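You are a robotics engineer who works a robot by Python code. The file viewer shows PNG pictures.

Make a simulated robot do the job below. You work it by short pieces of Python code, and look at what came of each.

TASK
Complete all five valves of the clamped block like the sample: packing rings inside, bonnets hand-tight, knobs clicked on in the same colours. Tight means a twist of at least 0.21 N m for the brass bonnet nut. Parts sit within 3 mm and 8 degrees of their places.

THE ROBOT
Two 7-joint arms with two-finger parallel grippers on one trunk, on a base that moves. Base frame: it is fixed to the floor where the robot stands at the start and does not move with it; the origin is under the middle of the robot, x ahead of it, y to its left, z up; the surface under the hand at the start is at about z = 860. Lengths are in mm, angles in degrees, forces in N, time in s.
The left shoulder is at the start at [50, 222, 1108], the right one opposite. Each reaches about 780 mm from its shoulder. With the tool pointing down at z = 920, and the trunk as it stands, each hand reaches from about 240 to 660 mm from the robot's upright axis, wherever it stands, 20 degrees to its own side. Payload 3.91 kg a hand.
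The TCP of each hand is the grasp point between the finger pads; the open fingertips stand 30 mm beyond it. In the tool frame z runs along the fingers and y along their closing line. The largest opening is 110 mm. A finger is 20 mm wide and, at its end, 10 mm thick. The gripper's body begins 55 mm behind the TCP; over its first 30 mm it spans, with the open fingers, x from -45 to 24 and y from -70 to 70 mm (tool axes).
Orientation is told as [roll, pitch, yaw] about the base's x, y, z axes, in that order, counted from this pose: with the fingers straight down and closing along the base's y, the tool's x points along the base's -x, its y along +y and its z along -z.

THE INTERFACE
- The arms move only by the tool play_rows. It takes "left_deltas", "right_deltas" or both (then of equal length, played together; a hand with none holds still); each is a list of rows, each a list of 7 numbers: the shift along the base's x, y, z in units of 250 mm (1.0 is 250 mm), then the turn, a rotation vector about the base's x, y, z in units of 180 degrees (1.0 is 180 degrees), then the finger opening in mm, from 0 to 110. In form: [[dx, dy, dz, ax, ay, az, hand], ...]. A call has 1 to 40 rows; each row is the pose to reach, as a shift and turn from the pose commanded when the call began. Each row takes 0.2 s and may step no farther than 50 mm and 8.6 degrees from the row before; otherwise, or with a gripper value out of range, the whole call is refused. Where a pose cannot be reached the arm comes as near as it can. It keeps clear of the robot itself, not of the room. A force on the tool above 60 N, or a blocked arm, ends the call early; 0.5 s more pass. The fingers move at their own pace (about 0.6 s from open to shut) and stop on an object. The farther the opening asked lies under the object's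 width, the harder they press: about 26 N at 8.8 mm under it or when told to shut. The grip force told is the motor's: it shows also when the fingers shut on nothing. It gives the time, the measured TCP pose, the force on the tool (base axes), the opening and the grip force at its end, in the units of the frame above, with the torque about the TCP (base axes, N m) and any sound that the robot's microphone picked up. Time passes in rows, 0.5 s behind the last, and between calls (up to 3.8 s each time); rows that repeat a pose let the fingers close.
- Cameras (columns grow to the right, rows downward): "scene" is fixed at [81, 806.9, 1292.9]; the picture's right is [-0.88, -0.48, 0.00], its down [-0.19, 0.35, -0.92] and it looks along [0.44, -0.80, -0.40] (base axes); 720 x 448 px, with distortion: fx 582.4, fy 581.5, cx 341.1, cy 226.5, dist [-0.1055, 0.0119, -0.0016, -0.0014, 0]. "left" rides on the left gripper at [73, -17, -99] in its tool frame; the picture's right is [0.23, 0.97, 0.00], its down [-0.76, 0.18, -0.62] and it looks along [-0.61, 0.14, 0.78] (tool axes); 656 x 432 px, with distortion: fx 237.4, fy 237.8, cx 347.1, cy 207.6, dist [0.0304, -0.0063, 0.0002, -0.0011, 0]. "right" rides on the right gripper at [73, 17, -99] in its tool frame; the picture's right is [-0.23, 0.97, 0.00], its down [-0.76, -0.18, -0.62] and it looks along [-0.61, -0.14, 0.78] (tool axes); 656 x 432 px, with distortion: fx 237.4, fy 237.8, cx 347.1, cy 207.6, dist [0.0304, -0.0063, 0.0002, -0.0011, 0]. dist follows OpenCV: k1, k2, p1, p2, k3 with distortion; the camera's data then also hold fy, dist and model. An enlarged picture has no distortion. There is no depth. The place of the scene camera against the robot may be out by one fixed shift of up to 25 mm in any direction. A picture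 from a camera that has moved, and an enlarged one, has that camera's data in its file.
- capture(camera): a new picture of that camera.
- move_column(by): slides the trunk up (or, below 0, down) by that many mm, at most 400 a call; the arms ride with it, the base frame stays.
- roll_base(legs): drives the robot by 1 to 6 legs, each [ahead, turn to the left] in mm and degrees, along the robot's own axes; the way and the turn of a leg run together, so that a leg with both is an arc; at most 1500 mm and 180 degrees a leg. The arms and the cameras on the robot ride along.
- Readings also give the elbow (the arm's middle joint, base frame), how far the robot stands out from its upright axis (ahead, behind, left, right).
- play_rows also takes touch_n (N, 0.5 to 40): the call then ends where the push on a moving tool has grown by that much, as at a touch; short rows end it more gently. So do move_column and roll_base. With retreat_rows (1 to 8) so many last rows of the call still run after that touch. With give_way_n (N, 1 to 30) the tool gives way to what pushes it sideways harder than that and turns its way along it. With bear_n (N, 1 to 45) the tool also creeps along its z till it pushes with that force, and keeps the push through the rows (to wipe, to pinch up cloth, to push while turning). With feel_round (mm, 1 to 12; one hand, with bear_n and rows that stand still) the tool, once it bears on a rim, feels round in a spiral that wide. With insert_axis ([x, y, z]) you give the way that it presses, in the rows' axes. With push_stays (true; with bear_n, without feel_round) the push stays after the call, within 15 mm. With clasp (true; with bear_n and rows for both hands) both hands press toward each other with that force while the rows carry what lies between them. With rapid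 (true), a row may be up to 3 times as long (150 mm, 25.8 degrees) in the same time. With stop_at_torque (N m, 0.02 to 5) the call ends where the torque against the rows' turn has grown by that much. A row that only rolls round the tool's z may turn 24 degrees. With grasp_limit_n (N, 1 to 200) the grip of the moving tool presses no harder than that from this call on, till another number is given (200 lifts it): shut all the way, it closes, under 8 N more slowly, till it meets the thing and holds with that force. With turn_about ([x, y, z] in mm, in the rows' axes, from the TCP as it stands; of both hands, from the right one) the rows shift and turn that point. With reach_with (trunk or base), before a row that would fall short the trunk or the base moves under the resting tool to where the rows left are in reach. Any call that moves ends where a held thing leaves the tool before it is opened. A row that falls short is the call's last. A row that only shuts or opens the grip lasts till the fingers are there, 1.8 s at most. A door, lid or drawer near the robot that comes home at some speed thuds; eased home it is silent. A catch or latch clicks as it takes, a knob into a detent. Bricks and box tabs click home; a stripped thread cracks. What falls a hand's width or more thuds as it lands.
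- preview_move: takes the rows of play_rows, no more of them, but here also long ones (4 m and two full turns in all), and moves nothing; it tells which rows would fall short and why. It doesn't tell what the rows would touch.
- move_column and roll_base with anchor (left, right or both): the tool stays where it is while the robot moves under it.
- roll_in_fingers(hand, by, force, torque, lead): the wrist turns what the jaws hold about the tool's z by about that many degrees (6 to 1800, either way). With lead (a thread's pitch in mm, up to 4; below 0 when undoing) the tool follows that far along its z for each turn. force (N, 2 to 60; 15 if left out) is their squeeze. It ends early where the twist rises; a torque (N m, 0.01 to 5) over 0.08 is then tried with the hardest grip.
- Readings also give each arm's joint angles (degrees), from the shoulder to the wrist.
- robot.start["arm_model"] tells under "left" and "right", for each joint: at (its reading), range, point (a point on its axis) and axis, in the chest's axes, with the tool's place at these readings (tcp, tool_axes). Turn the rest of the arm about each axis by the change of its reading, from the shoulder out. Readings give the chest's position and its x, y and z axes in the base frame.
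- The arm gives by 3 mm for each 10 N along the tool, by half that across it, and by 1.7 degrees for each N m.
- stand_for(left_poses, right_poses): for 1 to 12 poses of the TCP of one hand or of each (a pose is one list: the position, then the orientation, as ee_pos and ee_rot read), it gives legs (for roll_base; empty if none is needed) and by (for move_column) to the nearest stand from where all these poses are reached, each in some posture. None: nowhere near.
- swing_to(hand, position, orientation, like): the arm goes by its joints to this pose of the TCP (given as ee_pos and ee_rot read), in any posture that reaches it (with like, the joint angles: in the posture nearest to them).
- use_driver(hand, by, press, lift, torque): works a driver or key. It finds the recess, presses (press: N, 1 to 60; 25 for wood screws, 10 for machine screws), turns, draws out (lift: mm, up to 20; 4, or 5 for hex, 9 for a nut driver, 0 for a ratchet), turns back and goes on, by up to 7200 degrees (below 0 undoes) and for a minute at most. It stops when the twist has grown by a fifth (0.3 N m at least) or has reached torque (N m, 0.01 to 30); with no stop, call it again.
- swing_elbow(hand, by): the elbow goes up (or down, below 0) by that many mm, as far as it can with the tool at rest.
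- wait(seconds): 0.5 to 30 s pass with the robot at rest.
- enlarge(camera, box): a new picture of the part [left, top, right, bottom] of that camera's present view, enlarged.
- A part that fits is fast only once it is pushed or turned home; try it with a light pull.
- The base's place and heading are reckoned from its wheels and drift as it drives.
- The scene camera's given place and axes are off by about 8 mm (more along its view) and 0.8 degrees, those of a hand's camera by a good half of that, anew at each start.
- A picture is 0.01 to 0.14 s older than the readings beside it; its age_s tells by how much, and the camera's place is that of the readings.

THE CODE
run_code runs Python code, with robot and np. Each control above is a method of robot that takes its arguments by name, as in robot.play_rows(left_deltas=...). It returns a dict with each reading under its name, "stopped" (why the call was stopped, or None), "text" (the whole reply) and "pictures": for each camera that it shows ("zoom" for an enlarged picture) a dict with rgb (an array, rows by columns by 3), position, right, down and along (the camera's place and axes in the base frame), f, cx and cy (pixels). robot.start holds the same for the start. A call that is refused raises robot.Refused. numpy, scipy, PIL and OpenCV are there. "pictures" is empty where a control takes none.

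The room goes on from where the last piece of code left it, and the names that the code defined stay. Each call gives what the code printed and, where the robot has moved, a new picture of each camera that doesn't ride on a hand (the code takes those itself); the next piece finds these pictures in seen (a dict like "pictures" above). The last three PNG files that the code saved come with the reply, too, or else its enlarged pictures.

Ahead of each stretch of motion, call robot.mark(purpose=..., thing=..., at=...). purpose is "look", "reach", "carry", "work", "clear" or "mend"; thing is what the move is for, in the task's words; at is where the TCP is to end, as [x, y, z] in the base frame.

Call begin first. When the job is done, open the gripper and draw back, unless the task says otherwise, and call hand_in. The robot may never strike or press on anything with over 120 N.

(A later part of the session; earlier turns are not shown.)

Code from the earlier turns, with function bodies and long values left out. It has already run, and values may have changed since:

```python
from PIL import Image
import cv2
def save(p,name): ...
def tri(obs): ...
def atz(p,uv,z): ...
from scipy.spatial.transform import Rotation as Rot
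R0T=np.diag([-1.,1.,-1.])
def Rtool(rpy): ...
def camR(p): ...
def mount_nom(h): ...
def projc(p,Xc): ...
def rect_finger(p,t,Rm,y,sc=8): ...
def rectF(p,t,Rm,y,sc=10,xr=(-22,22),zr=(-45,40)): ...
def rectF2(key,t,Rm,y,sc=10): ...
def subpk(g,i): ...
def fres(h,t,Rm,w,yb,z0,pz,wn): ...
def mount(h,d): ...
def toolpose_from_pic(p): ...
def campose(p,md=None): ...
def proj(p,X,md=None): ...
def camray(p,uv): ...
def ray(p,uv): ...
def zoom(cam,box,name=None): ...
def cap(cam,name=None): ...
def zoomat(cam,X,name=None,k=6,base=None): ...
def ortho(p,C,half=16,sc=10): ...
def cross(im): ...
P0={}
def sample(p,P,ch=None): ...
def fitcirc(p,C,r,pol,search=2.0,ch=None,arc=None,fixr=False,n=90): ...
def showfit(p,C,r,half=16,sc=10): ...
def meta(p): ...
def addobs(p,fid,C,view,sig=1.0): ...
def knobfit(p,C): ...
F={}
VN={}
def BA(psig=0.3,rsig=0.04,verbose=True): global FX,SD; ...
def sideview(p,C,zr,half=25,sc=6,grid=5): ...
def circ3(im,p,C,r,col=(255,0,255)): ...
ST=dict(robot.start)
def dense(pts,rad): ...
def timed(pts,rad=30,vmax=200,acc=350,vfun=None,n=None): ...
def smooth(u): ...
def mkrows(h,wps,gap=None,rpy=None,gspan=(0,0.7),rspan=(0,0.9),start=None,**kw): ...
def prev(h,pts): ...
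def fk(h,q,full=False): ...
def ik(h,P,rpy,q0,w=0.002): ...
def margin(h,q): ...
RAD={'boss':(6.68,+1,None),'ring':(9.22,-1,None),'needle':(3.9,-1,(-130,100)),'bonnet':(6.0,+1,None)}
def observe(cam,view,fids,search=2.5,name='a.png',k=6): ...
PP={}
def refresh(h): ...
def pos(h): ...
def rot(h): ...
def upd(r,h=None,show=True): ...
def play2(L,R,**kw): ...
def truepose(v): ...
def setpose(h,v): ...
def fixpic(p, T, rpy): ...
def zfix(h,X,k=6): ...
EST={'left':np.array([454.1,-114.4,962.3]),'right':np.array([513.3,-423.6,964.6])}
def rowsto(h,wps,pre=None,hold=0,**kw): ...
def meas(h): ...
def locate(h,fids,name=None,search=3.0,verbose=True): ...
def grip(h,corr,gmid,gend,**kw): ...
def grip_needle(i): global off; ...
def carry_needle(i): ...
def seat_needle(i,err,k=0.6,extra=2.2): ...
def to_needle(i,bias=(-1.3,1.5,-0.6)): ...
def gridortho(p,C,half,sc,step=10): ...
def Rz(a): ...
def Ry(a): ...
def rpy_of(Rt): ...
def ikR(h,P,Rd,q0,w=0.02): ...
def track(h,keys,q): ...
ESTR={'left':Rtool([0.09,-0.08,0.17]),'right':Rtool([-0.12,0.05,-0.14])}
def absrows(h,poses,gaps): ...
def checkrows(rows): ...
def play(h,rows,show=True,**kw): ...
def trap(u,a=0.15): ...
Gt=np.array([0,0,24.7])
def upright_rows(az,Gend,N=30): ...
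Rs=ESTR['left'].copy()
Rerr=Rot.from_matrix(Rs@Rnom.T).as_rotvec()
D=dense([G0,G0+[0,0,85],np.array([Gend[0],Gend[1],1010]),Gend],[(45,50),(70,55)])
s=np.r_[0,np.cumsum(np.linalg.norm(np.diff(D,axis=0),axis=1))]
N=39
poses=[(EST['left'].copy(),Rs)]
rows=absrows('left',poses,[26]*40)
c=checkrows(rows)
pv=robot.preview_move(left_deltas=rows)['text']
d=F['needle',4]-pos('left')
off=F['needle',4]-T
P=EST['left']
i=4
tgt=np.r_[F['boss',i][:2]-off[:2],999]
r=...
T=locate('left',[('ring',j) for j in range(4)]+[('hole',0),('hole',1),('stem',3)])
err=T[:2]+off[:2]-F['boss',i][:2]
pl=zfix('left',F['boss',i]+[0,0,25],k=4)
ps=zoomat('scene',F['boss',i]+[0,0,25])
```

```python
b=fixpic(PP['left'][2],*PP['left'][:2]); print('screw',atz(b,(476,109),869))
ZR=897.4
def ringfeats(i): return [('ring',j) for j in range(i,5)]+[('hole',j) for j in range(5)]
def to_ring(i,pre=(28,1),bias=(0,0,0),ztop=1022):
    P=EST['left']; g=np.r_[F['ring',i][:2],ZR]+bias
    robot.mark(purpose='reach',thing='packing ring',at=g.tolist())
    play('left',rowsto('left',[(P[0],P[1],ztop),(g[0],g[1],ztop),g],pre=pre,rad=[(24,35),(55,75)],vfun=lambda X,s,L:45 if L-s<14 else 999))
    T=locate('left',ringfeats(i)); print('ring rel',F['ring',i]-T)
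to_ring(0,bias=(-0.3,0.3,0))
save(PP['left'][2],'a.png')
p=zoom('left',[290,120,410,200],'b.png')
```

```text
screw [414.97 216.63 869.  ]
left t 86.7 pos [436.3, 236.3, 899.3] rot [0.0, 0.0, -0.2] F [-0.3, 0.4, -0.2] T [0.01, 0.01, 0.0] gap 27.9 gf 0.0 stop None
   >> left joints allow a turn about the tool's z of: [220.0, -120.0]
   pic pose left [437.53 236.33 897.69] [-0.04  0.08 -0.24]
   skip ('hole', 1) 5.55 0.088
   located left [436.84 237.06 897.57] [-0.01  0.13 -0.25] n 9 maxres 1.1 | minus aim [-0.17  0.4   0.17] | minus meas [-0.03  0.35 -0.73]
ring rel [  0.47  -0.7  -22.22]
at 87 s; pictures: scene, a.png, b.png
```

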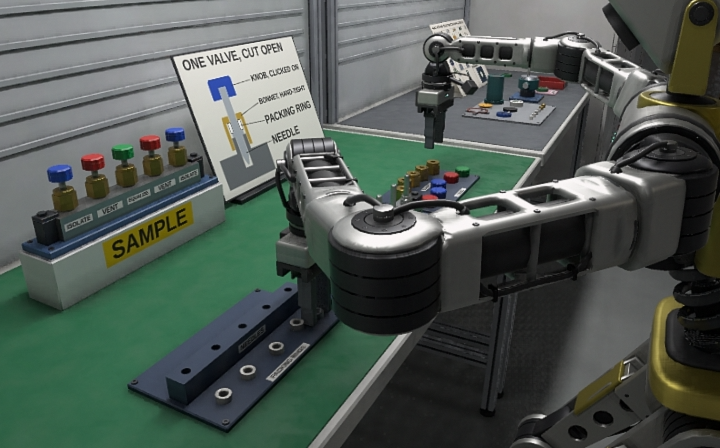

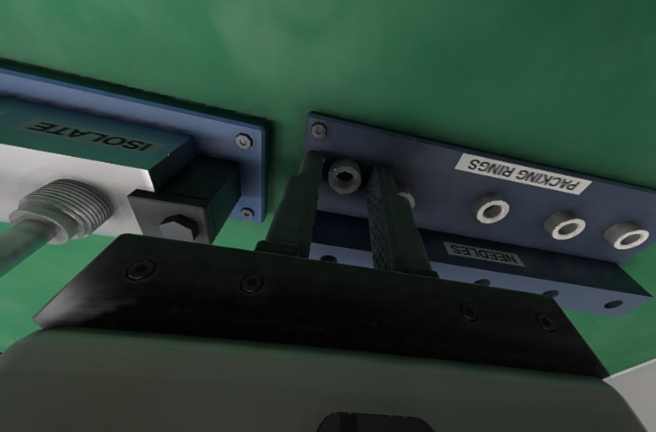

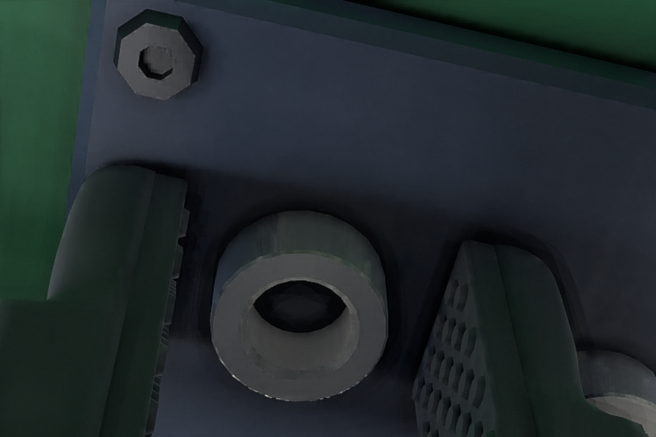

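```python
def inhand_ring(ztool):
    h='left'; T,e,_=PP[h]; Rt=Rtool(e); C=T+Rt@np.array([0,0,ztool]); p=zfix(h,C,k=6)
    C1,r1,e1=fitcirc(p,C,9.22,-1,search=2.5,arc=(-55,55),fixr=True)
    C2,r2,e2=fitcirc(p,C,9.22,0,search=2.5)
    return p,C1,C2,r2,e2
def carry_ring(i):
    global off
    d=F['ring',i]-pos('left')
    robot.mark(purpose='reach',thing='packing ring',at=[F['ring',i][0],F['ring',i][1],ZR])
    grip('left',[0,d[1]*0.7,0],22,11.0)
    T=locate('left',ringfeats(i+1)); off=F['ring',i]-T; print('ring rel',off); off[1]=0
    assert 16<ST['left_finger_gap']<19.5
    P=EST['left']; tgt=np.r_[F['stem',i][:2]-off[:2],964.3+8+9-off[2]]
    robot.mark(purpose='carry',thing='packing ring',at=[tgt[0],tgt[1],955])
    r=play('left',rowsto('left',[(P[0],P[1],1016),(tgt[0],tgt[1],1016),tgt],rad=[(70,45),(40,11)],vmax=170,acc=300))
    assert r['stopped'] is None
    T=locate('left',[('stem',j) for j in range(5) if j!=i]+[('bonnet',0),('knob',0),('knob',1)]+[('ring',j) for j in range(i+1,5)]+[('hole',0),('hole',1)],verbose=True)
    p,C1,C2,r2,e2=inhand_ring(-off[2]); print('ring seen',C1-T,C2-T,round(r2,2),round(e2,3))
    err=C2[:2]-F['stem',i][:2]; print('ring minus stem',err,'by grasp',T[:2]+off[:2]-F['stem',i][:2])
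    pl=zfix('left',F['stem',i]+[0,0,5],k=4); ps=zoomat('scene',F['stem',i])
    Image.fromarray(np.hstack([sideview(ps,F['stem',i],(950,990),half=20,sc=10),sideview(pl,F['stem',i],(950,990),half=20,sc=10),showfit(p,C2,r2,half=20,sc=10)])).save('b.png')
    return err
err=carry_ring(0)
```

```text
left t 87.2 pos [437.4, 236.0, 898.2] rot [0.0, 0.0, -0.2] F [-0.5, 0.4, -0.1] T [0.01, 0.02, -0.01] gap 17.4 gf 17.0 stop None
   >> left joints allow a turn about the tool's z of: [220.0, -120.0]
   pic pose left [437.37 236.99 897.61] [-0.07  0.06 -0.23]
   skip ('hole', 1) 5.76 0.087
   located left [437.4  236.22 897.54] [ 0.02  0.12 -0.25] n 8 maxres 1.1 | minus aim [0.4  0.05 0.14] | minus meas [ 0.07 -0.67 -0.16]
ring rel [ -0.1    0.14 -22.19]
left t 91.3 pos [454.0, -115.2, 1003.0] rot [0.0, 0.0, -0.2] F [0.3, 0.3, -1.1] T [-0.03, 0.01, 0.03] gap 17.4 gf 16.2 stop None
   >> left joints allow a turn about the tool's z of: [240.0, -100.0]
   pic pose left [ 453.66 -115.28 1002.52] [-0.05  0.05 -0.16]
   skip ('stem', 2) 3.7 0.075
   located left [ 452.62 -114.44 1002.95] [ 0.03  0.05 -0.13] n 5 maxres 1.3 | minus aim [-0.4  -0.16 -0.54] | minus meas [-1.16  0.4   0.39]
ring seen [  0.61   0.16 -22.19] [  0.58   0.14 -22.19] 8.97 0.051
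ring minus stem [ 0.28 -0.02] by grasp [-0.4  -0.16]
at 91 s; pictures: scene, b.png
```

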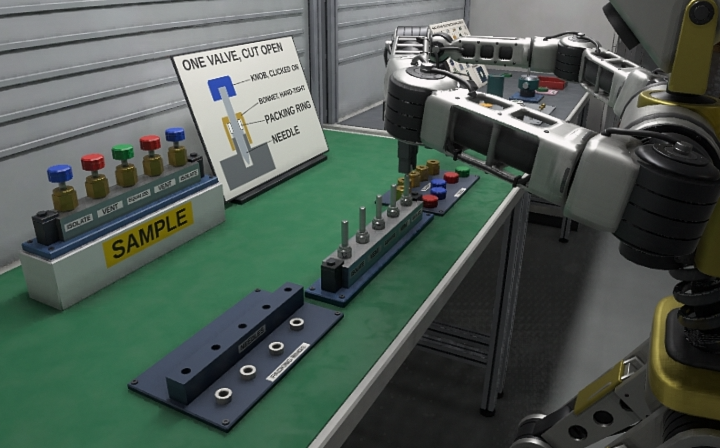

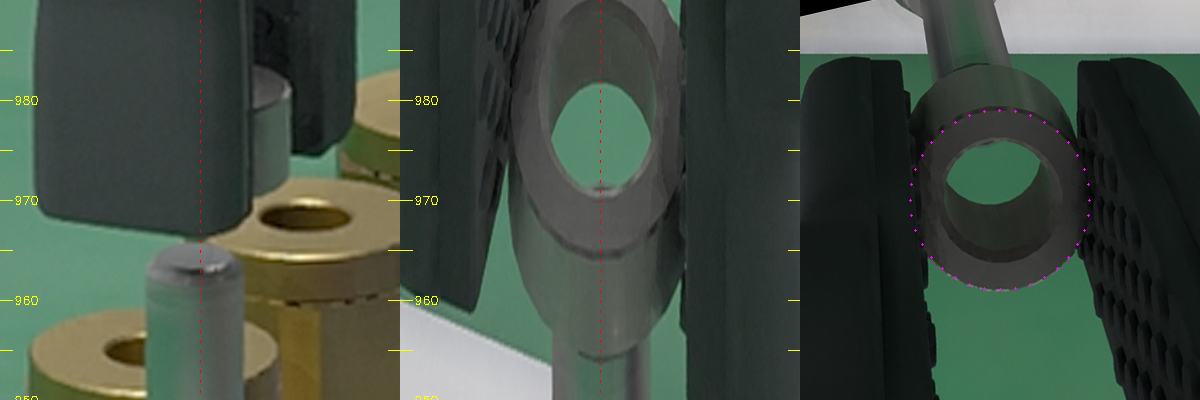

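```python
def seat_ring(i,err,k=0.8,extra=1.6):
    T=pos('left'); dz=(T[2]+off[2]-9)-923.4
    P=EST['left']; tgt=P+np.r_[-k*np.array(err),-dz-extra]
    robot.mark(purpose='carry',thing='packing ring',at=tgt.tolist())
    r=play('left',rowsto('left',[(tgt[0],tgt[1],P[2]-5),tgt],rad=3,vmax=25,acc=60,vfun=lambda X,s,L:10 if L-s<4 else 99),touch_n=6)
    T=locate('left',[('stem',j) for j in range(5) if j!=i]+[('bonnet',0),('knob',0)]+[('ring',j) for j in range(i+1,5)]+[('hole',0),('hole',1)])
    g=T[2]+off[2]-9-923.4; print('ring above collar',g)
    ps=zoomat('scene',F['boss',i]+[0,0,15]); pl=zfix('left',F['boss',i]+[0,0,15],k=4)
    Image.fromarray(np.hstack([sideview(ps,F['boss',i],(900,960),half=25,sc=8),sideview(pl,F['boss',i],(900,960),half=25,sc=8)])).save('b.png')
    return g
seat_ring(0,(0.3,0.0))
```

```text
left t 94.1 pos [454.9, -113.8, 955.7] rot [0.0, -0.1, -0.2] F [0.0, -0.3, 4.7] T [0.01, 0.01, 0.01] gap 17.4 gf 16.1 stop None
   >> left joints allow a turn about the tool's z of: [240.0, -100.0]
   pic pose left [ 453.15 -112.77  955.25] [-0.05 -0.05 -0.22]
   skip ('stem', 1) 3.7 0.076
   skip ('bonnet', 0) 5.68 0.025
   located left [ 452.9  -113.45  955.17] [-0.04 -0.07 -0.22] n 2 maxres 0.2 | minus aim [0.13 0.83 1.63] | minus meas [-1.07 -0.56 -0.11]
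ring above collar 0.5752289102586019
at 94 s; pictures: scene, b.png
```

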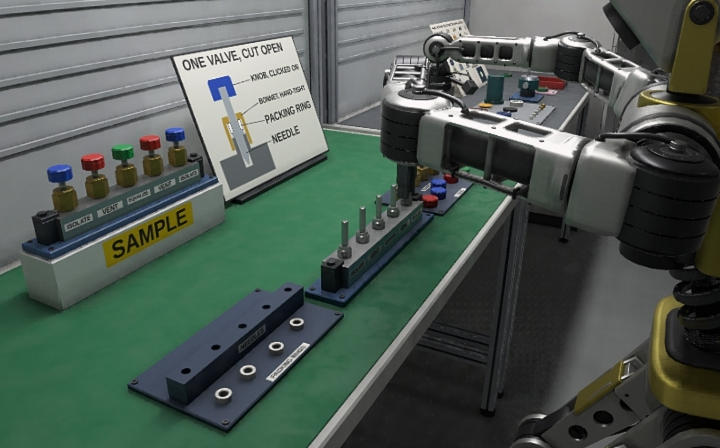

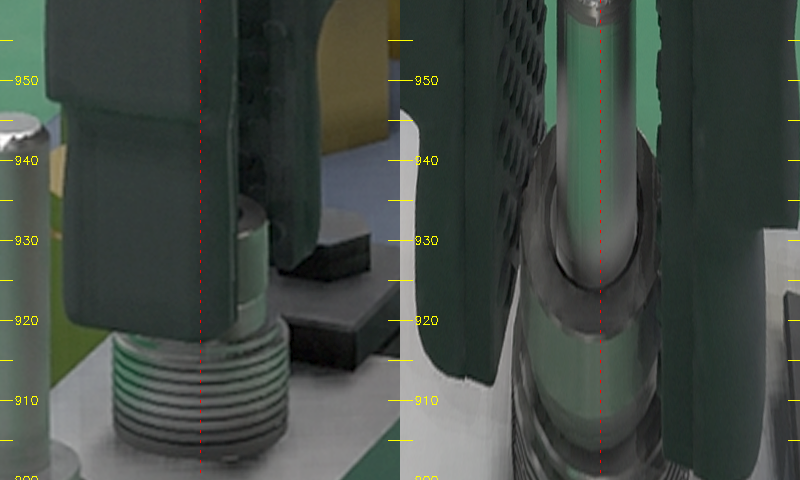

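```python
to_ring(1,bias=(-0.4,0.3,0),ztop=1020)
assert np.abs((F['ring',1]-pos('left'))[:2]).max()<3
err=carry_ring(1)
```

```text
left t 99.3 pos [448.2, 272.7, 897.4] rot [0.0, -0.1, -0.2] F [-0.2, 1.7, 1.5] T [0.01, 0.0, 0.01] gap 28.3 gf 0.0 stop None
   >> left joints allow a turn about the tool's z of: [210.0, -120.0]
   pic pose left [446.83 273.55 897.26] [ 0.04  0.04 -0.33]
   skip ('hole', 0) 5.69 0.073
   located left [447.64 273.97 897.46] [ 0.04  0.08 -0.21] n 8 maxres 1.1 | minus aim [1.33 0.99 0.06] | minus meas [0.18 0.45 0.33]
ring rel [ -0.93  -1.29 -22.12]
left t 100.1 pos [448.7, 272.8, 897.6] rot [0.1, -0.1, -0.2] F [-1.5, 0.7, 3.9] T [-0.04, 0.09, -0.03] gap 17.6 gf 17.2 stop None
   >> left joints allow a turn about the tool's z of: [210.0, -120.0]
   pic pose left [448.48 273.1  897.86] [ 0.15 -0.01 -0.21]
   skip ('hole', 1) 5.7 0.032
   skip ('hole', 2) 5.7 0.03
   skip ('hole', 3) 5.7 0.026
   skip ('hole', 4) 5.7 0.033
   located left [447.32 272.71 897.44] [ 0.16 -0.04 -0.25] n 4 maxres 0.6 | minus aim [1.01 0.63 0.04] | minus meas [-1.22 -0.64 -0.09]
ring rel [ -0.61  -0.03 -22.09]
left t 103.8 pos [453.6, -54.3, 1002.7] rot [0.1, -0.1, -0.2] F [-0.2, 0.0, 0.0] T [0.03, 0.0, 0.01] gap 17.5 gf 16.3 stop None
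   >> left joints allow a turn about the tool's z of: [240.0, -100.0]
   pic pose left [ 453.61  -53.45 1002.13] [ 0.13  0.09 -0.22]
   skip ('stem', 3) 3.7 0.082
   skip ('bonnet', 0) 5.66 0.019
   located left [ 452.73  -53.36 1002.17] [ 0.14 -0.01 -0.2 ] n 6 maxres 2.7 | minus aim [-0.84  1.   -1.22] | minus meas [-0.82  0.11 -0.04]
ring seen [ -0.31   0.17 -22.09] [ -0.35   0.18 -22.09] 8.96 0.048
ring minus stem [-0.59  1.18] by grasp [-0.84  1.  ]
at 104 s; pictures: scene, b.png
```

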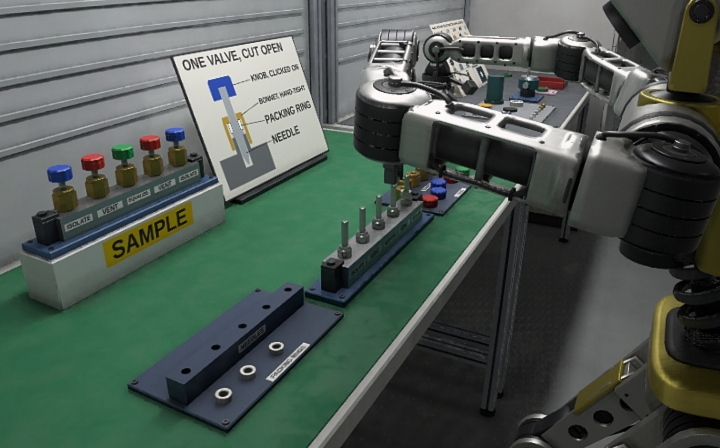

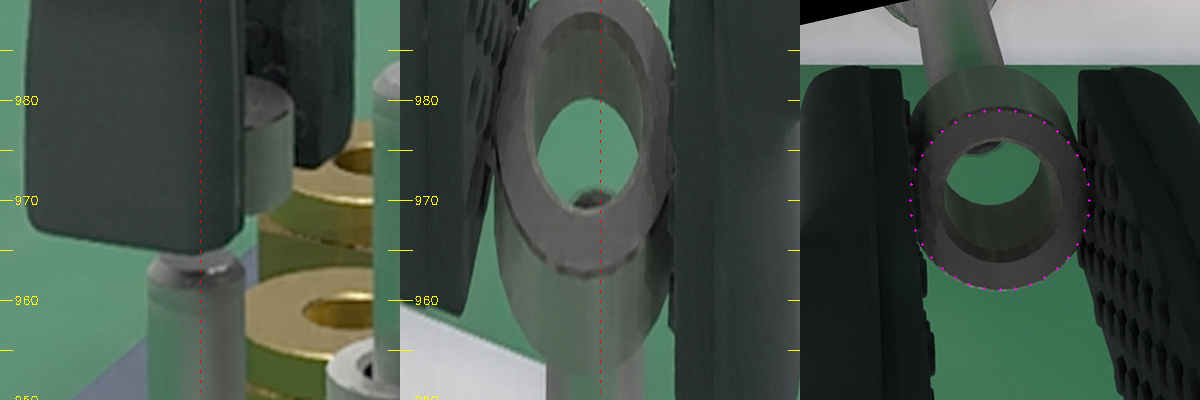

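```python
ZR=898.3; RAD['hole']=(5.62,+1,None)
seat_ring(1,(-0.6,0.95),k=0.9,extra=1.2)
```

```text
left t 106.7 pos [454.5, -56.0, 956.2] rot [0.1, -0.1, -0.1] F [0.2, 0.0, 1.4] T [-0.01, -0.03, -0.01] gap 17.5 gf 15.8 stop None
   >> left joints allow a turn about the tool's z of: [240.0, -100.0]
   pic pose left [454.09 -56.6  954.34] [ 0.11 -0.08 -0.16]
   skip ('bonnet', 0) 5.6 0.023
   located left [453.76 -55.38 955.36] [ 0.18 -0.1  -0.13] n 4 maxres 1.2 | minus aim [-0.36 -0.17  0.84] | minus meas [-0.49  0.52  0.29]
ring above collar 0.8663589075109712
at 107 s; pictures: scene, b.png
```

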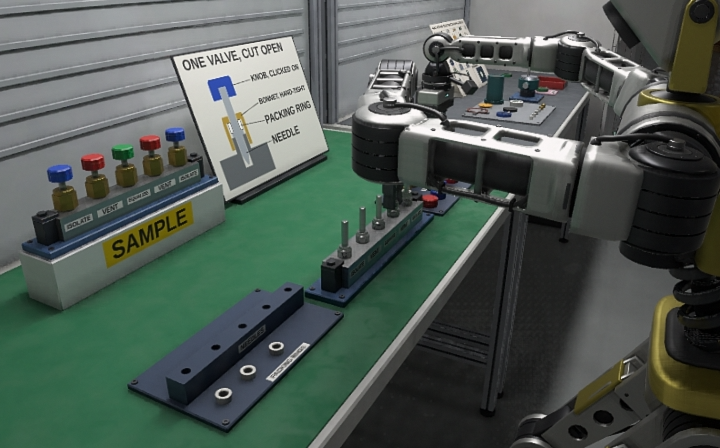

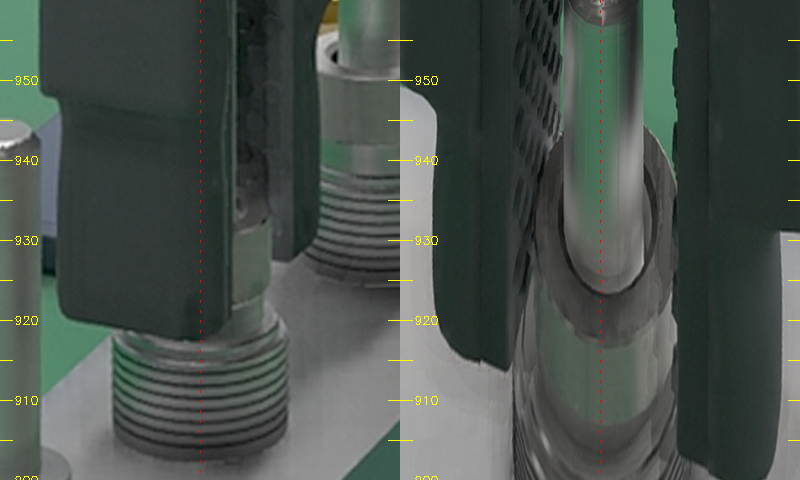

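```python
to_ring(2,bias=(-0.8,0.0,0),ztop=1020)
assert np.abs((F['ring',2]-pos('left'))[:2]).max()<3
err=carry_ring(2)
```

```text
left t 111.5 pos [441.1, 331.3, 898.7] rot [0.1, -0.1, -0.1] F [-0.3, 0.6, 0.9] T [0.01, 0.02, 0.03] gap 27.6 gf 0.1 stop None
   >> left joints allow a turn about the tool's z of: [200.0, -130.0]
   pic pose left [440.48 332.22 897.81] [ 0.04  0.   -0.27]
   skip ('hole', 3) 5.55 0.103
   located left [440.62 331.62 897.79] [ 0.14 -0.02 -0.29] n 7 maxres 0.9 | minus aim [ 1.83  0.3  -0.51] | minus meas [-0.12 -0.53 -0.27]
ring rel [ -1.03  -0.3  -22.44]
left t 112.9 pos [439.2, 331.6, 898.1] rot [0.1, -0.1, -0.1] F [0.1, 0.3, -0.2] T [-0.01, 0.02, -0.03] gap 17.5 gf 14.9 stop None
   >> left joints allow a turn about the tool's z of: [200.0, -130.0]
   pic pose left [439.66 333.   898.5 ] [ 0.14 -0.05 -0.28]
   located left [439.98 331.4  897.85] [ 0.15 -0.05 -0.29] n 7 maxres 1.5 | minus aim [ 1.19  0.28 -0.45] | minus meas [ 0.6  -1.3  -0.25]
ring rel [ -0.39  -0.08 -22.51]
left t 116.8 pos [454.1, 3.7, 1004.9] rot [0.1, -0.1, -0.1] F [-0.5, 0.1, 0.8] T [-0.02, -0.03, 0.02] gap 17.5 gf 15.9 stop None
   >> left joints allow a turn about the tool's z of: [240.0, -100.0]
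   pic pose left [ 455.39    5.44 1004.  ] [ 0.17 -0.19 -0.2 ]
   skip ('bonnet', 0) 5.62 0.018
   located left [ 452.76    5.63 1004.39] [ 0.14 -0.2  -0.22] n 7 maxres 2.8 | minus aim [-0.65  0.03  0.59] | minus meas [-1.93  0.66  0.15]
ring seen [  0.1    0.11 -22.51] [  0.08   0.17 -22.51] 8.95 0.045
ring minus stem [-0.17  0.2 ] by grasp [-0.65  0.03]
at 117 s; pictures: scene, b.png
```

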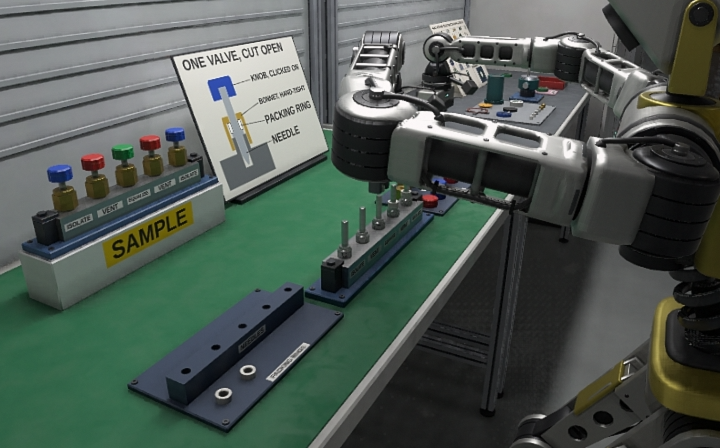

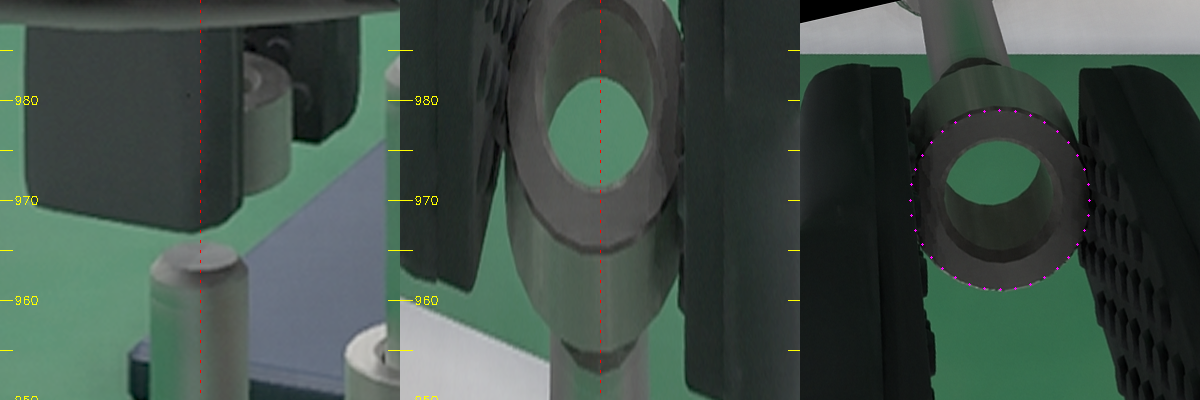

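```python
g=seat_ring(2,(0.3,0.1),k=0.6,extra=1.2)
Image.open('b.png').save('a.png')
assert g<1.5
to_ring(3,bias=(-1.0,0.0,0.2),ztop=1020)
assert np.abs((F['ring',3]-pos('left'))[:2]).max()<3
err=carry_ring(3)
```

```text
left t 120.4 pos [454.6, 4.9, 956.0] rot [0.1, -0.1, -0.1] F [-0.4, -0.1, 0.5] T [0.0, 0.01, 0.0] gap 17.5 gf 15.9 stop stopped in row 14 (left hand): the force on the tool changed by as much as was asked; the commanded pose now lies on the row's line, as far along as the tool got
   >> left joints allow a turn about the tool's z of: [240.0, -100.0] | stopped in row 14 (left hand): the force on the tool changed by as much as was asked; the commanded pose now lies on the row's line, as far along as the tool got
   pic pose left [453.6   4.8 955.8] [ 0.16 -0.12 -0.3 ]
   (aim reset)
   skip ('stem', 3) 3.7 0.093
   located left [452.6    5.46 955.96] [ 0.09 -0.12 -0.3 ] n 4 maxres 1.3 | minus aim [-1.44  0.21  0.26] | minus meas [-1.44  0.21  0.26]
ring above collar 1.0521301650527448
left t 125.1 pos [439.4, 386.9, 898.8] rot [0.1, 0.0, -0.1] F [-0.1, 0.2, 0.3] T [0.02, 0.01, -0.02] gap 27.6 gf 0.0 stop None
   >> left joints allow a turn about the tool's z of: [190.0, -140.0]
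   pic pose left [440.78 387.1  898.07] [ 0.14  0.06 -0.27]
   skip ('hole', 4) 5.62 0.128
   located left [440.5  387.3  898.66] [ 0.13  0.02 -0.27] n 6 maxres 1.3 | minus aim [-0.37 -0.03  0.16] | minus meas [ 0.46 -0.1   0.43]
ring rel [  1.37   0.03 -23.32]
left t 126.5 pos [439.8, 387.0, 898.9] rot [0.1, -0.1, 0.2] F [-0.2, -0.2, -0.2] T [0.0, 0.0, 0.0] gap 17.5 gf 16.0 stop None
   >> left_mean force: [-0.25, -0.01, 0.17] | right_mean force: [-0.05, -0.05, 0.16] | left joints allow a turn about the tool's z of: [190.0, -140.0]
   pic pose left [441.12 387.43 899.53] [ 0.16 -0.06  0.28]
   skip ('hole', 4) 5.94 0.031
   located left [441.13 387.56 898.79] [ 0.14 -0.08  0.21] n 5 maxres 1.0 | minus aim [0.26 0.21 0.29] | minus meas [ 0.72 -0.06 -0.22]
ring rel [  0.74  -0.23 -23.45]
left t 130.3 pos [451.1, 66.3, 1005.7] rot [0.1, 0.0, 0.2] F [-0.4, -0.4, -0.1] T [0.0, -0.01, 0.02] gap 17.5 gf 15.6 stop None
   >> left joints allow a turn about the tool's z of: [240.0, -100.0]
   pic pose left [ 451.6    65.72 1004.45] [0.2  0.01 0.29]
   located left [ 450.72   66.74 1004.95] [0.09 0.02 0.2 ] n 5 maxres 2.5 | minus aim [-1.64  1.21  0.2 ] | minus meas [-0.58  0.33  0.07]
ring seen [  0.9    0.12 -23.45] [  0.69   0.18 -23.45] 9.12 0.059
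ring minus stem [-1.69  1.39] by grasp [-1.64  1.21]
at 130 s; pictures: scene, a.png, b.png
```

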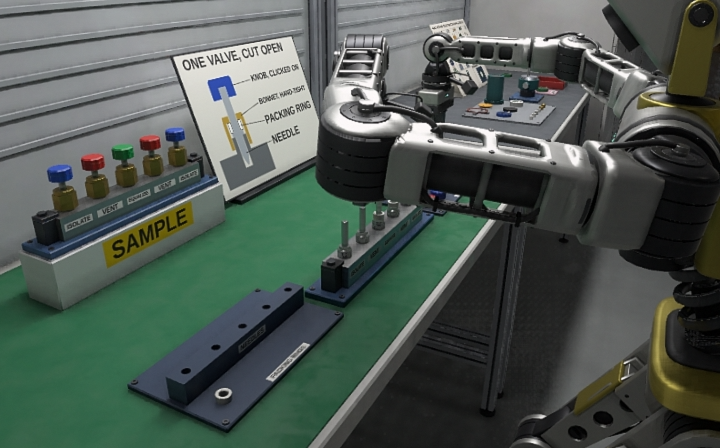

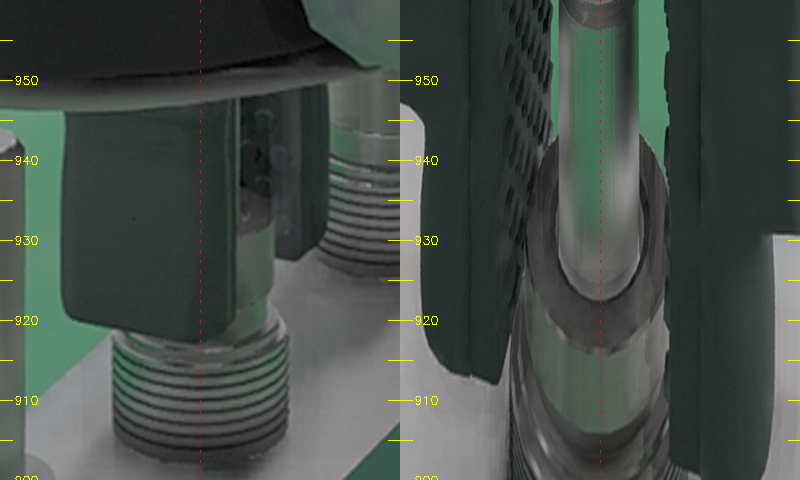

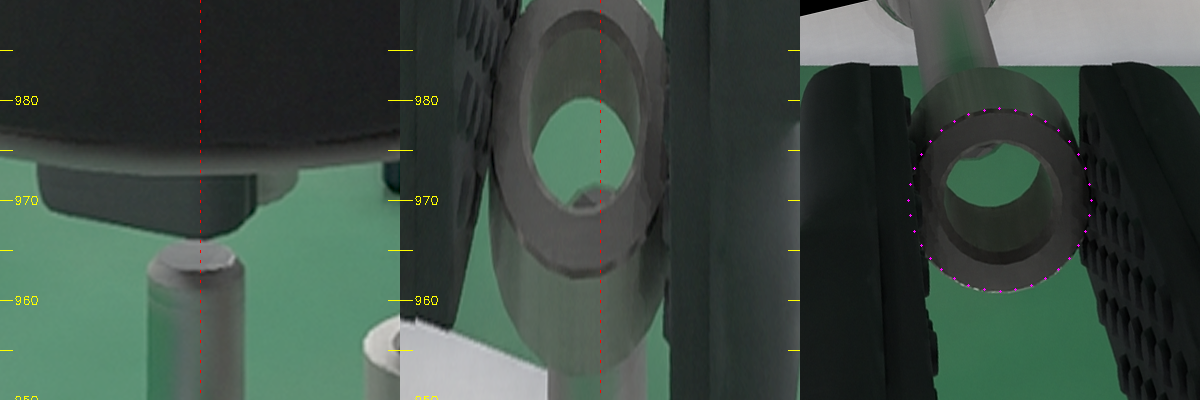

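```python
g=seat_ring(3,(-1.5,0.8),k=1.0,extra=0.5)
```

```text
left t 133.2 pos [453.2, 64.9, 957.6] rot [0.1, -0.1, 0.2] F [0.0, 0.4, 3.3] T [0.02, 0.01, 0.03] gap 17.5 gf 16.2 stop None
   >> left joints allow a turn about the tool's z of: [240.0, -100.0]
   pic pose left [452.21  66.29 956.59] [ 0.09 -0.13  0.34]
   skip ('stem', 4) 3.7 0.085
   located left [452.29  66.16 956.62] [ 0.11 -0.12  0.21] n 4 maxres 1.3 | minus aim [-1.56  1.44  1.47] | minus meas [-0.36  0.17 -0.28]
ring above collar 0.7678184944321629
at 133 s; pictures: scene, b.png
```

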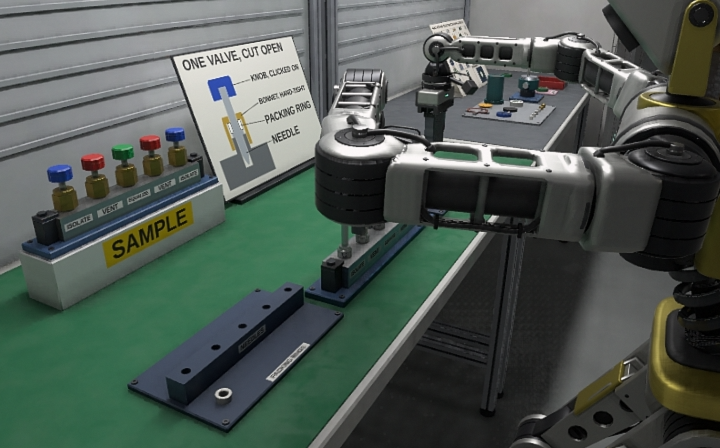

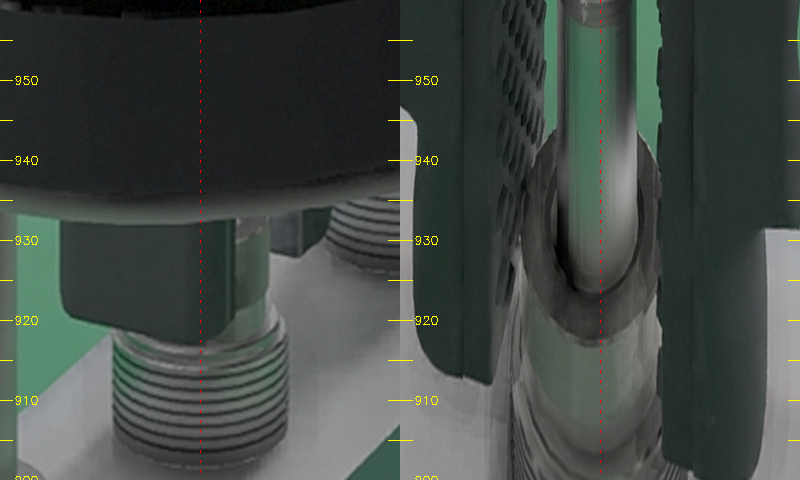

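```python
EST['left']=EST['left']+[-1.4,1.0,0]
to_ring(4,bias=(-0.8,0.3,0),ztop=1020)
assert np.abs((F['ring',4]-pos('left'))[:2]).max()<3
err=carry_ring(4)
```

```text
left t 137.8 pos [440.6, 432.7, 897.4] rot [0.1, -0.1, 0.1] F [0.6, -0.6, -0.4] T [-0.02, 0.03, -0.04] gap 28.2 gf 0.0 stop None
   >> left joints allow a turn about the tool's z of: [190.0, -150.0]
   pic pose left [441.17 433.2  899.07] [ 0.07 -0.2   0.22]
   located left [441.66 432.84 897.78] [ 0.07 -0.14  0.15] n 5 maxres 0.9 | minus aim [ 1.81 -2.   -0.52] | minus meas [ 0.82 -0.51 -0.26]
ring rel [ -1.01   1.7  -22.44]
left t 138.9 pos [440.9, 434.5, 899.2] rot [0.1, -0.1, 0.2] F [-0.4, 0.5, -0.1] T [-0.02, -0.01, 0.0] gap 17.4 gf 15.6 stop None
   >> left joints allow a turn about the tool's z of: [190.0, -150.0]
   pic pose left [441.69 435.03 898.39] [ 0.07 -0.21  0.24]
   located left [441.38 435.13 897.86] [ 0.07 -0.15  0.21] n 4 maxres 0.4 | minus aim [ 1.53 -0.9  -0.44] | minus meas [ 0.13 -0.03 -0.73]
ring rel [ -0.73  -0.59 -22.52]
left t 142.7 pos [455.4, 124.4, 1007.0] rot [0.1, -0.1, 0.2] F [0.6, 0.4, 0.0] T [-0.05, -0.01, 0.0] gap 17.4 gf 14.9 stop None
   >> left joints allow a turn about the tool's z of: [230.0, -110.0]
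   pic pose left [ 455.28  125.56 1004.77] [ 0.19 -0.16  0.34]
   located left [ 454.9   125.08 1005.52] [ 0.15 -0.12  0.28] n 4 maxres 1.3 | minus aim [ 0.99 -0.39  1.7 ] | minus meas [-0.39 -0.3  -0.16]
ring seen [ -0.68  -0.47 -22.52] [ -1.15   0.15 -22.52] 9.16 0.071
ring minus stem [ 0.57 -0.24] by grasp [ 0.99 -0.39]
at 143 s; pictures: scene, b.png
```

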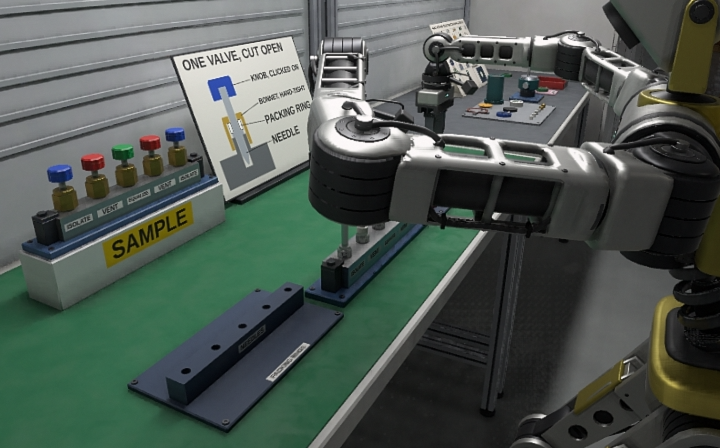

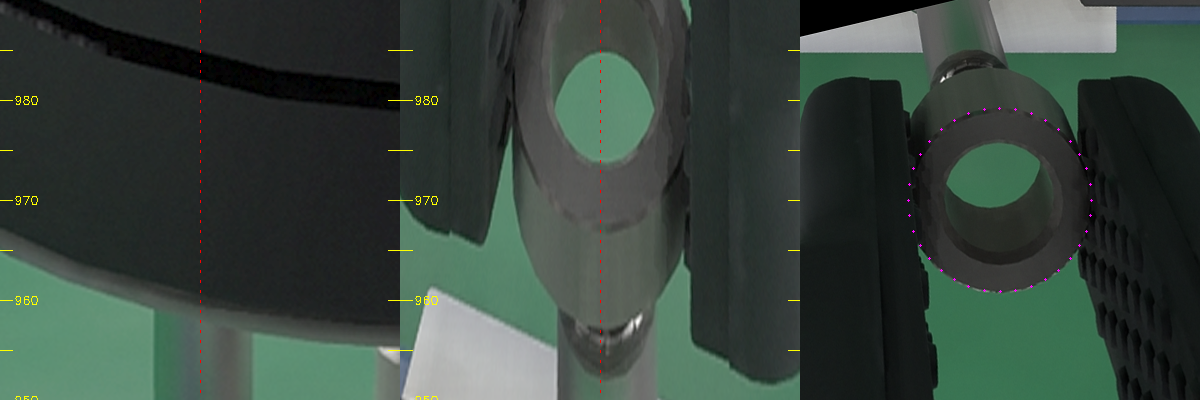

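```python
g=seat_ring(4,(0.9,0.2),k=0.9,extra=0.4)
prev('left',[(454,125,1030),(430,250,1120),(410,340,1180)])
```

```text
left t 145.7 pos [454.0, 124.5, 956.5] rot [0.1, -0.2, 0.2] F [0.7, -0.5, 3.3] T [0.0, 0.05, 0.04] gap 17.4 gf 16.2 stop None
   >> left joints allow a turn about the tool's z of: [230.0, -110.0]
   pic pose left [453.59 124.22 956.35] [ 0.05 -0.26  0.18]
   located left [453.94 124.33 955.59] [ 0.08 -0.23  0.22] n 4 maxres 2.3 | minus aim [ 0.84 -0.97  2.78] | minus meas [ 0.19 -0.43 -0.63]
ring above collar 0.6739544743811621
left every row is in reach
at 146 s; pictures: scene, b.png
```

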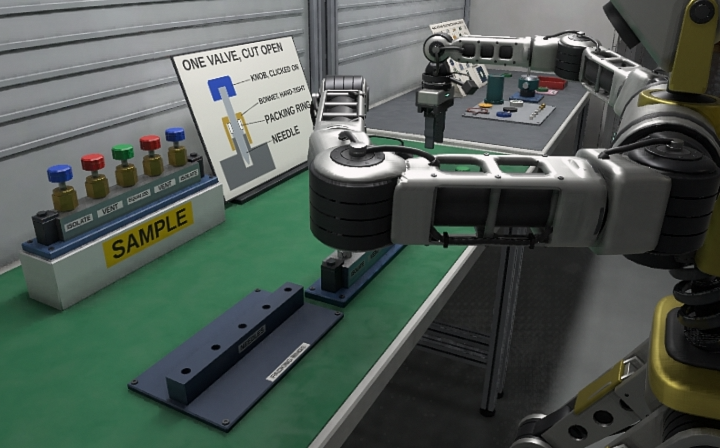

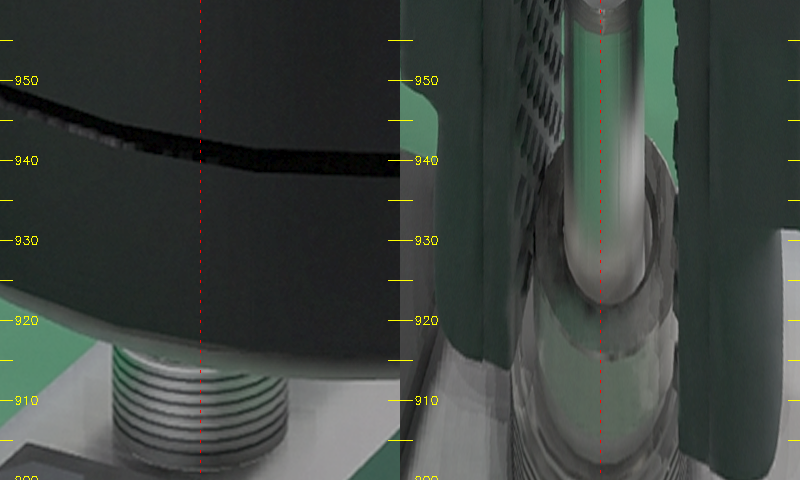

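```python
T=locate('right',[('bonnet',j) for j in range(1,5)]+[('knob',3),('knob',4)])
def hexdraw(im,ang,half,sc,R=17.32):
    im=im.copy(); c=half*sc
    for k in range(6):
        a=np.radians(ang+60*k); cv2.circle(im,(int(round(c+R*sc*np.sin(a))),int(round(c+R*sc*np.cos(a)))),2,(255,0,255),-1)
    return im
ims=[];ims2=[]
for j in range(5):
    C=F['bonnet',j].copy(); C[2]-=5
    p=fixpic(P0['right','bonnet',j],*[toolpose_from_pic(P0['right','bonnet',j])[0]+VN['right0'][:3],[0,0,0]])
    ims2.append(hexdraw(ortho(p,C,22,7),-4,22,7))
    if j>0: p=zfix('right',C,k=5)
    ims.append(hexdraw(ortho(p,C,22,7),-4,22,7))
Image.fromarray(np.vstack([np.hstack(ims),np.hstack(ims2)])).save('a.png')
# sample: scale from its 60 mm pitch
ps=zoom('scene',[30,120,200,226]); save(ps,'c.png')
```

```text
located right [ 512.99 -423.45  965.08] [-0.09  0.02 -0.13] n 6 maxres 0.4 | minus aim [-0.31  0.15  0.48] | minus meas [-0.88 -0.26  0.02]
at 146 s; pictures: a.png, c.png
```

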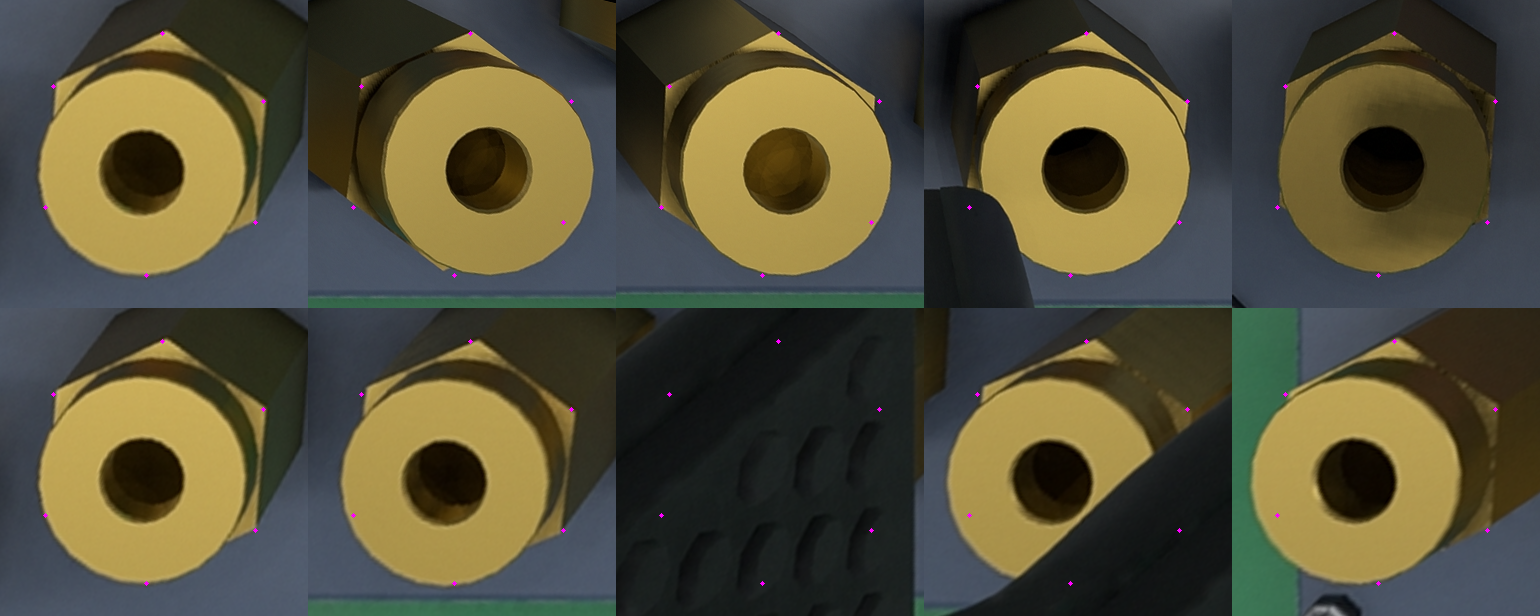

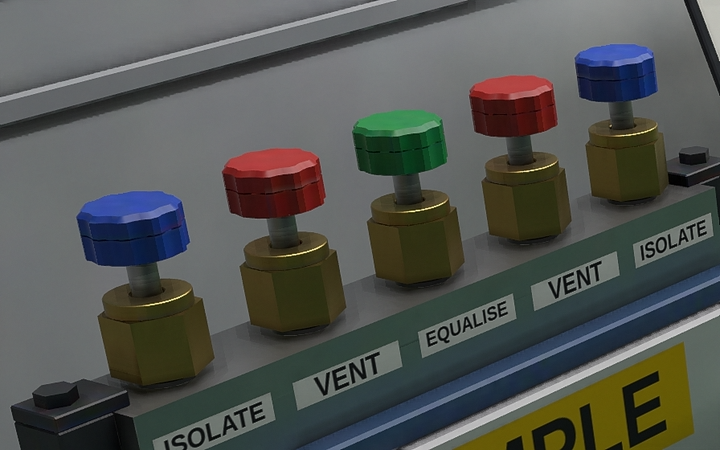

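```python
HEX=[-6,-8,-4,-7,-4.5]
uvs=[(133,209),(274,165),(398,125),(512,89),(615,56)]
from scipy.optimize import brentq
zk=brentq(lambda z:np.linalg.norm(atz(ps,uvs[0],z)-atz(ps,uvs[4],z))-240,950,1150); KS=np.array([atz(ps,u,zk) for u in uvs]); print(zk,KS)
p2=zoomat('scene',KS[1]-[0,0,35]); Image.fromarray(sideview(p2,KS[1],(zk-80,zk+10),half=25,sc=8)).save('c.png')
ZB=905.5   # fingertips 9.5 mm above the bonnet's foot
P=EST['left']
L=rowsto('left',[(P[0],P[1],1040),(410,340,1180)],pre=(28,1),rad=[(42,90)],vmax=200)
g=np.r_[F['bonnet',4][:2],ZB]; EST['right']=pos('right')
Rr=rowsto('right',[g],gap=42,rpy=None,vmax=50,n=10)
for k,row in enumerate(Rr): row[5]=HEX[4]/180*float(smooth((k+1)/6))
Rr=[[0,0,0,0,0,0,50.]]*max(0,len(L)-len(Rr))+Rr
robot.mark(purpose='clear',thing='packing ring',at=[410,340,1180])
r=play2(L,Rr)
for h,rows in (('left',L),('right',Rr)):
    EST[h]=EST[h]+250*np.array(rows[-1][:3]); ESTR[h]=Rot.from_rotvec(np.array(rows[-1][3:6])*np.pi).as_matrix()@ESTR[h]
T=locate('right',[('bonnet',j) for j in range(1,5)]+[('knob',3),('knob',4)],name='b.png'); print('bonnet rel',F['bonnet',4]-T)
save(PP['right'][2],'a.png'); print(ST['right_joint angles'],ST['left_joint angles'])
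```

```text
1050.6974684507186 [[ 810.71  324.77 1050.7 ]
 [ 810.29  265.29 1050.7 ]
 [ 811.32  205.63 1050.7 ]
 [ 811.47  145.49 1050.7 ]
 [ 812.21   84.77 1050.7 ]]
left t 149.4 pos [411.3, 339.4, 1180.8] rot [0.1, -0.1, 0.1] F [-0.4, 0.8, -0.8] T [0.03, -0.04, -0.01] gap 28.4 gf 0.1 stop None
right t 149.4 pos [515.6, -424.3, 906.1] rot [-0.1, 0.0, -4.6] F [0.8, 0.4, 0.6] T [0.02, 0.03, 0.01] gap 42.2 gf 0.1 stop None
   >> left joints allow a turn about the tool's z of: [200.0, -150.0] | right joints allow a turn about the tool's z of: [340.0, 0.0]
   pic pose left [ 410.78  340.69 1180.83] [ 0.03 -0.02  0.18]
   pic pose right [ 515.07 -423.14  906.41] [-0.09  0.02 -4.58]
   located right [ 513.39 -423.17  905.81] [-0.12  0.   -4.53] n 5 maxres 2.3 | minus aim [0.14 0.03 0.31] | minus meas [-1.94 -0.15  0.2 ]
bonnet rel [ -0.14  -0.03 -10.59]
[99.3, 56.2, -107.8, 68.5, -81.5, 82.6, -164.4] [143.2, 53.6, -115.5, 83.8, 118.0, -111.8, 28.9]
at 149 s; pictures: scene, c.png, b.png, a.png
```

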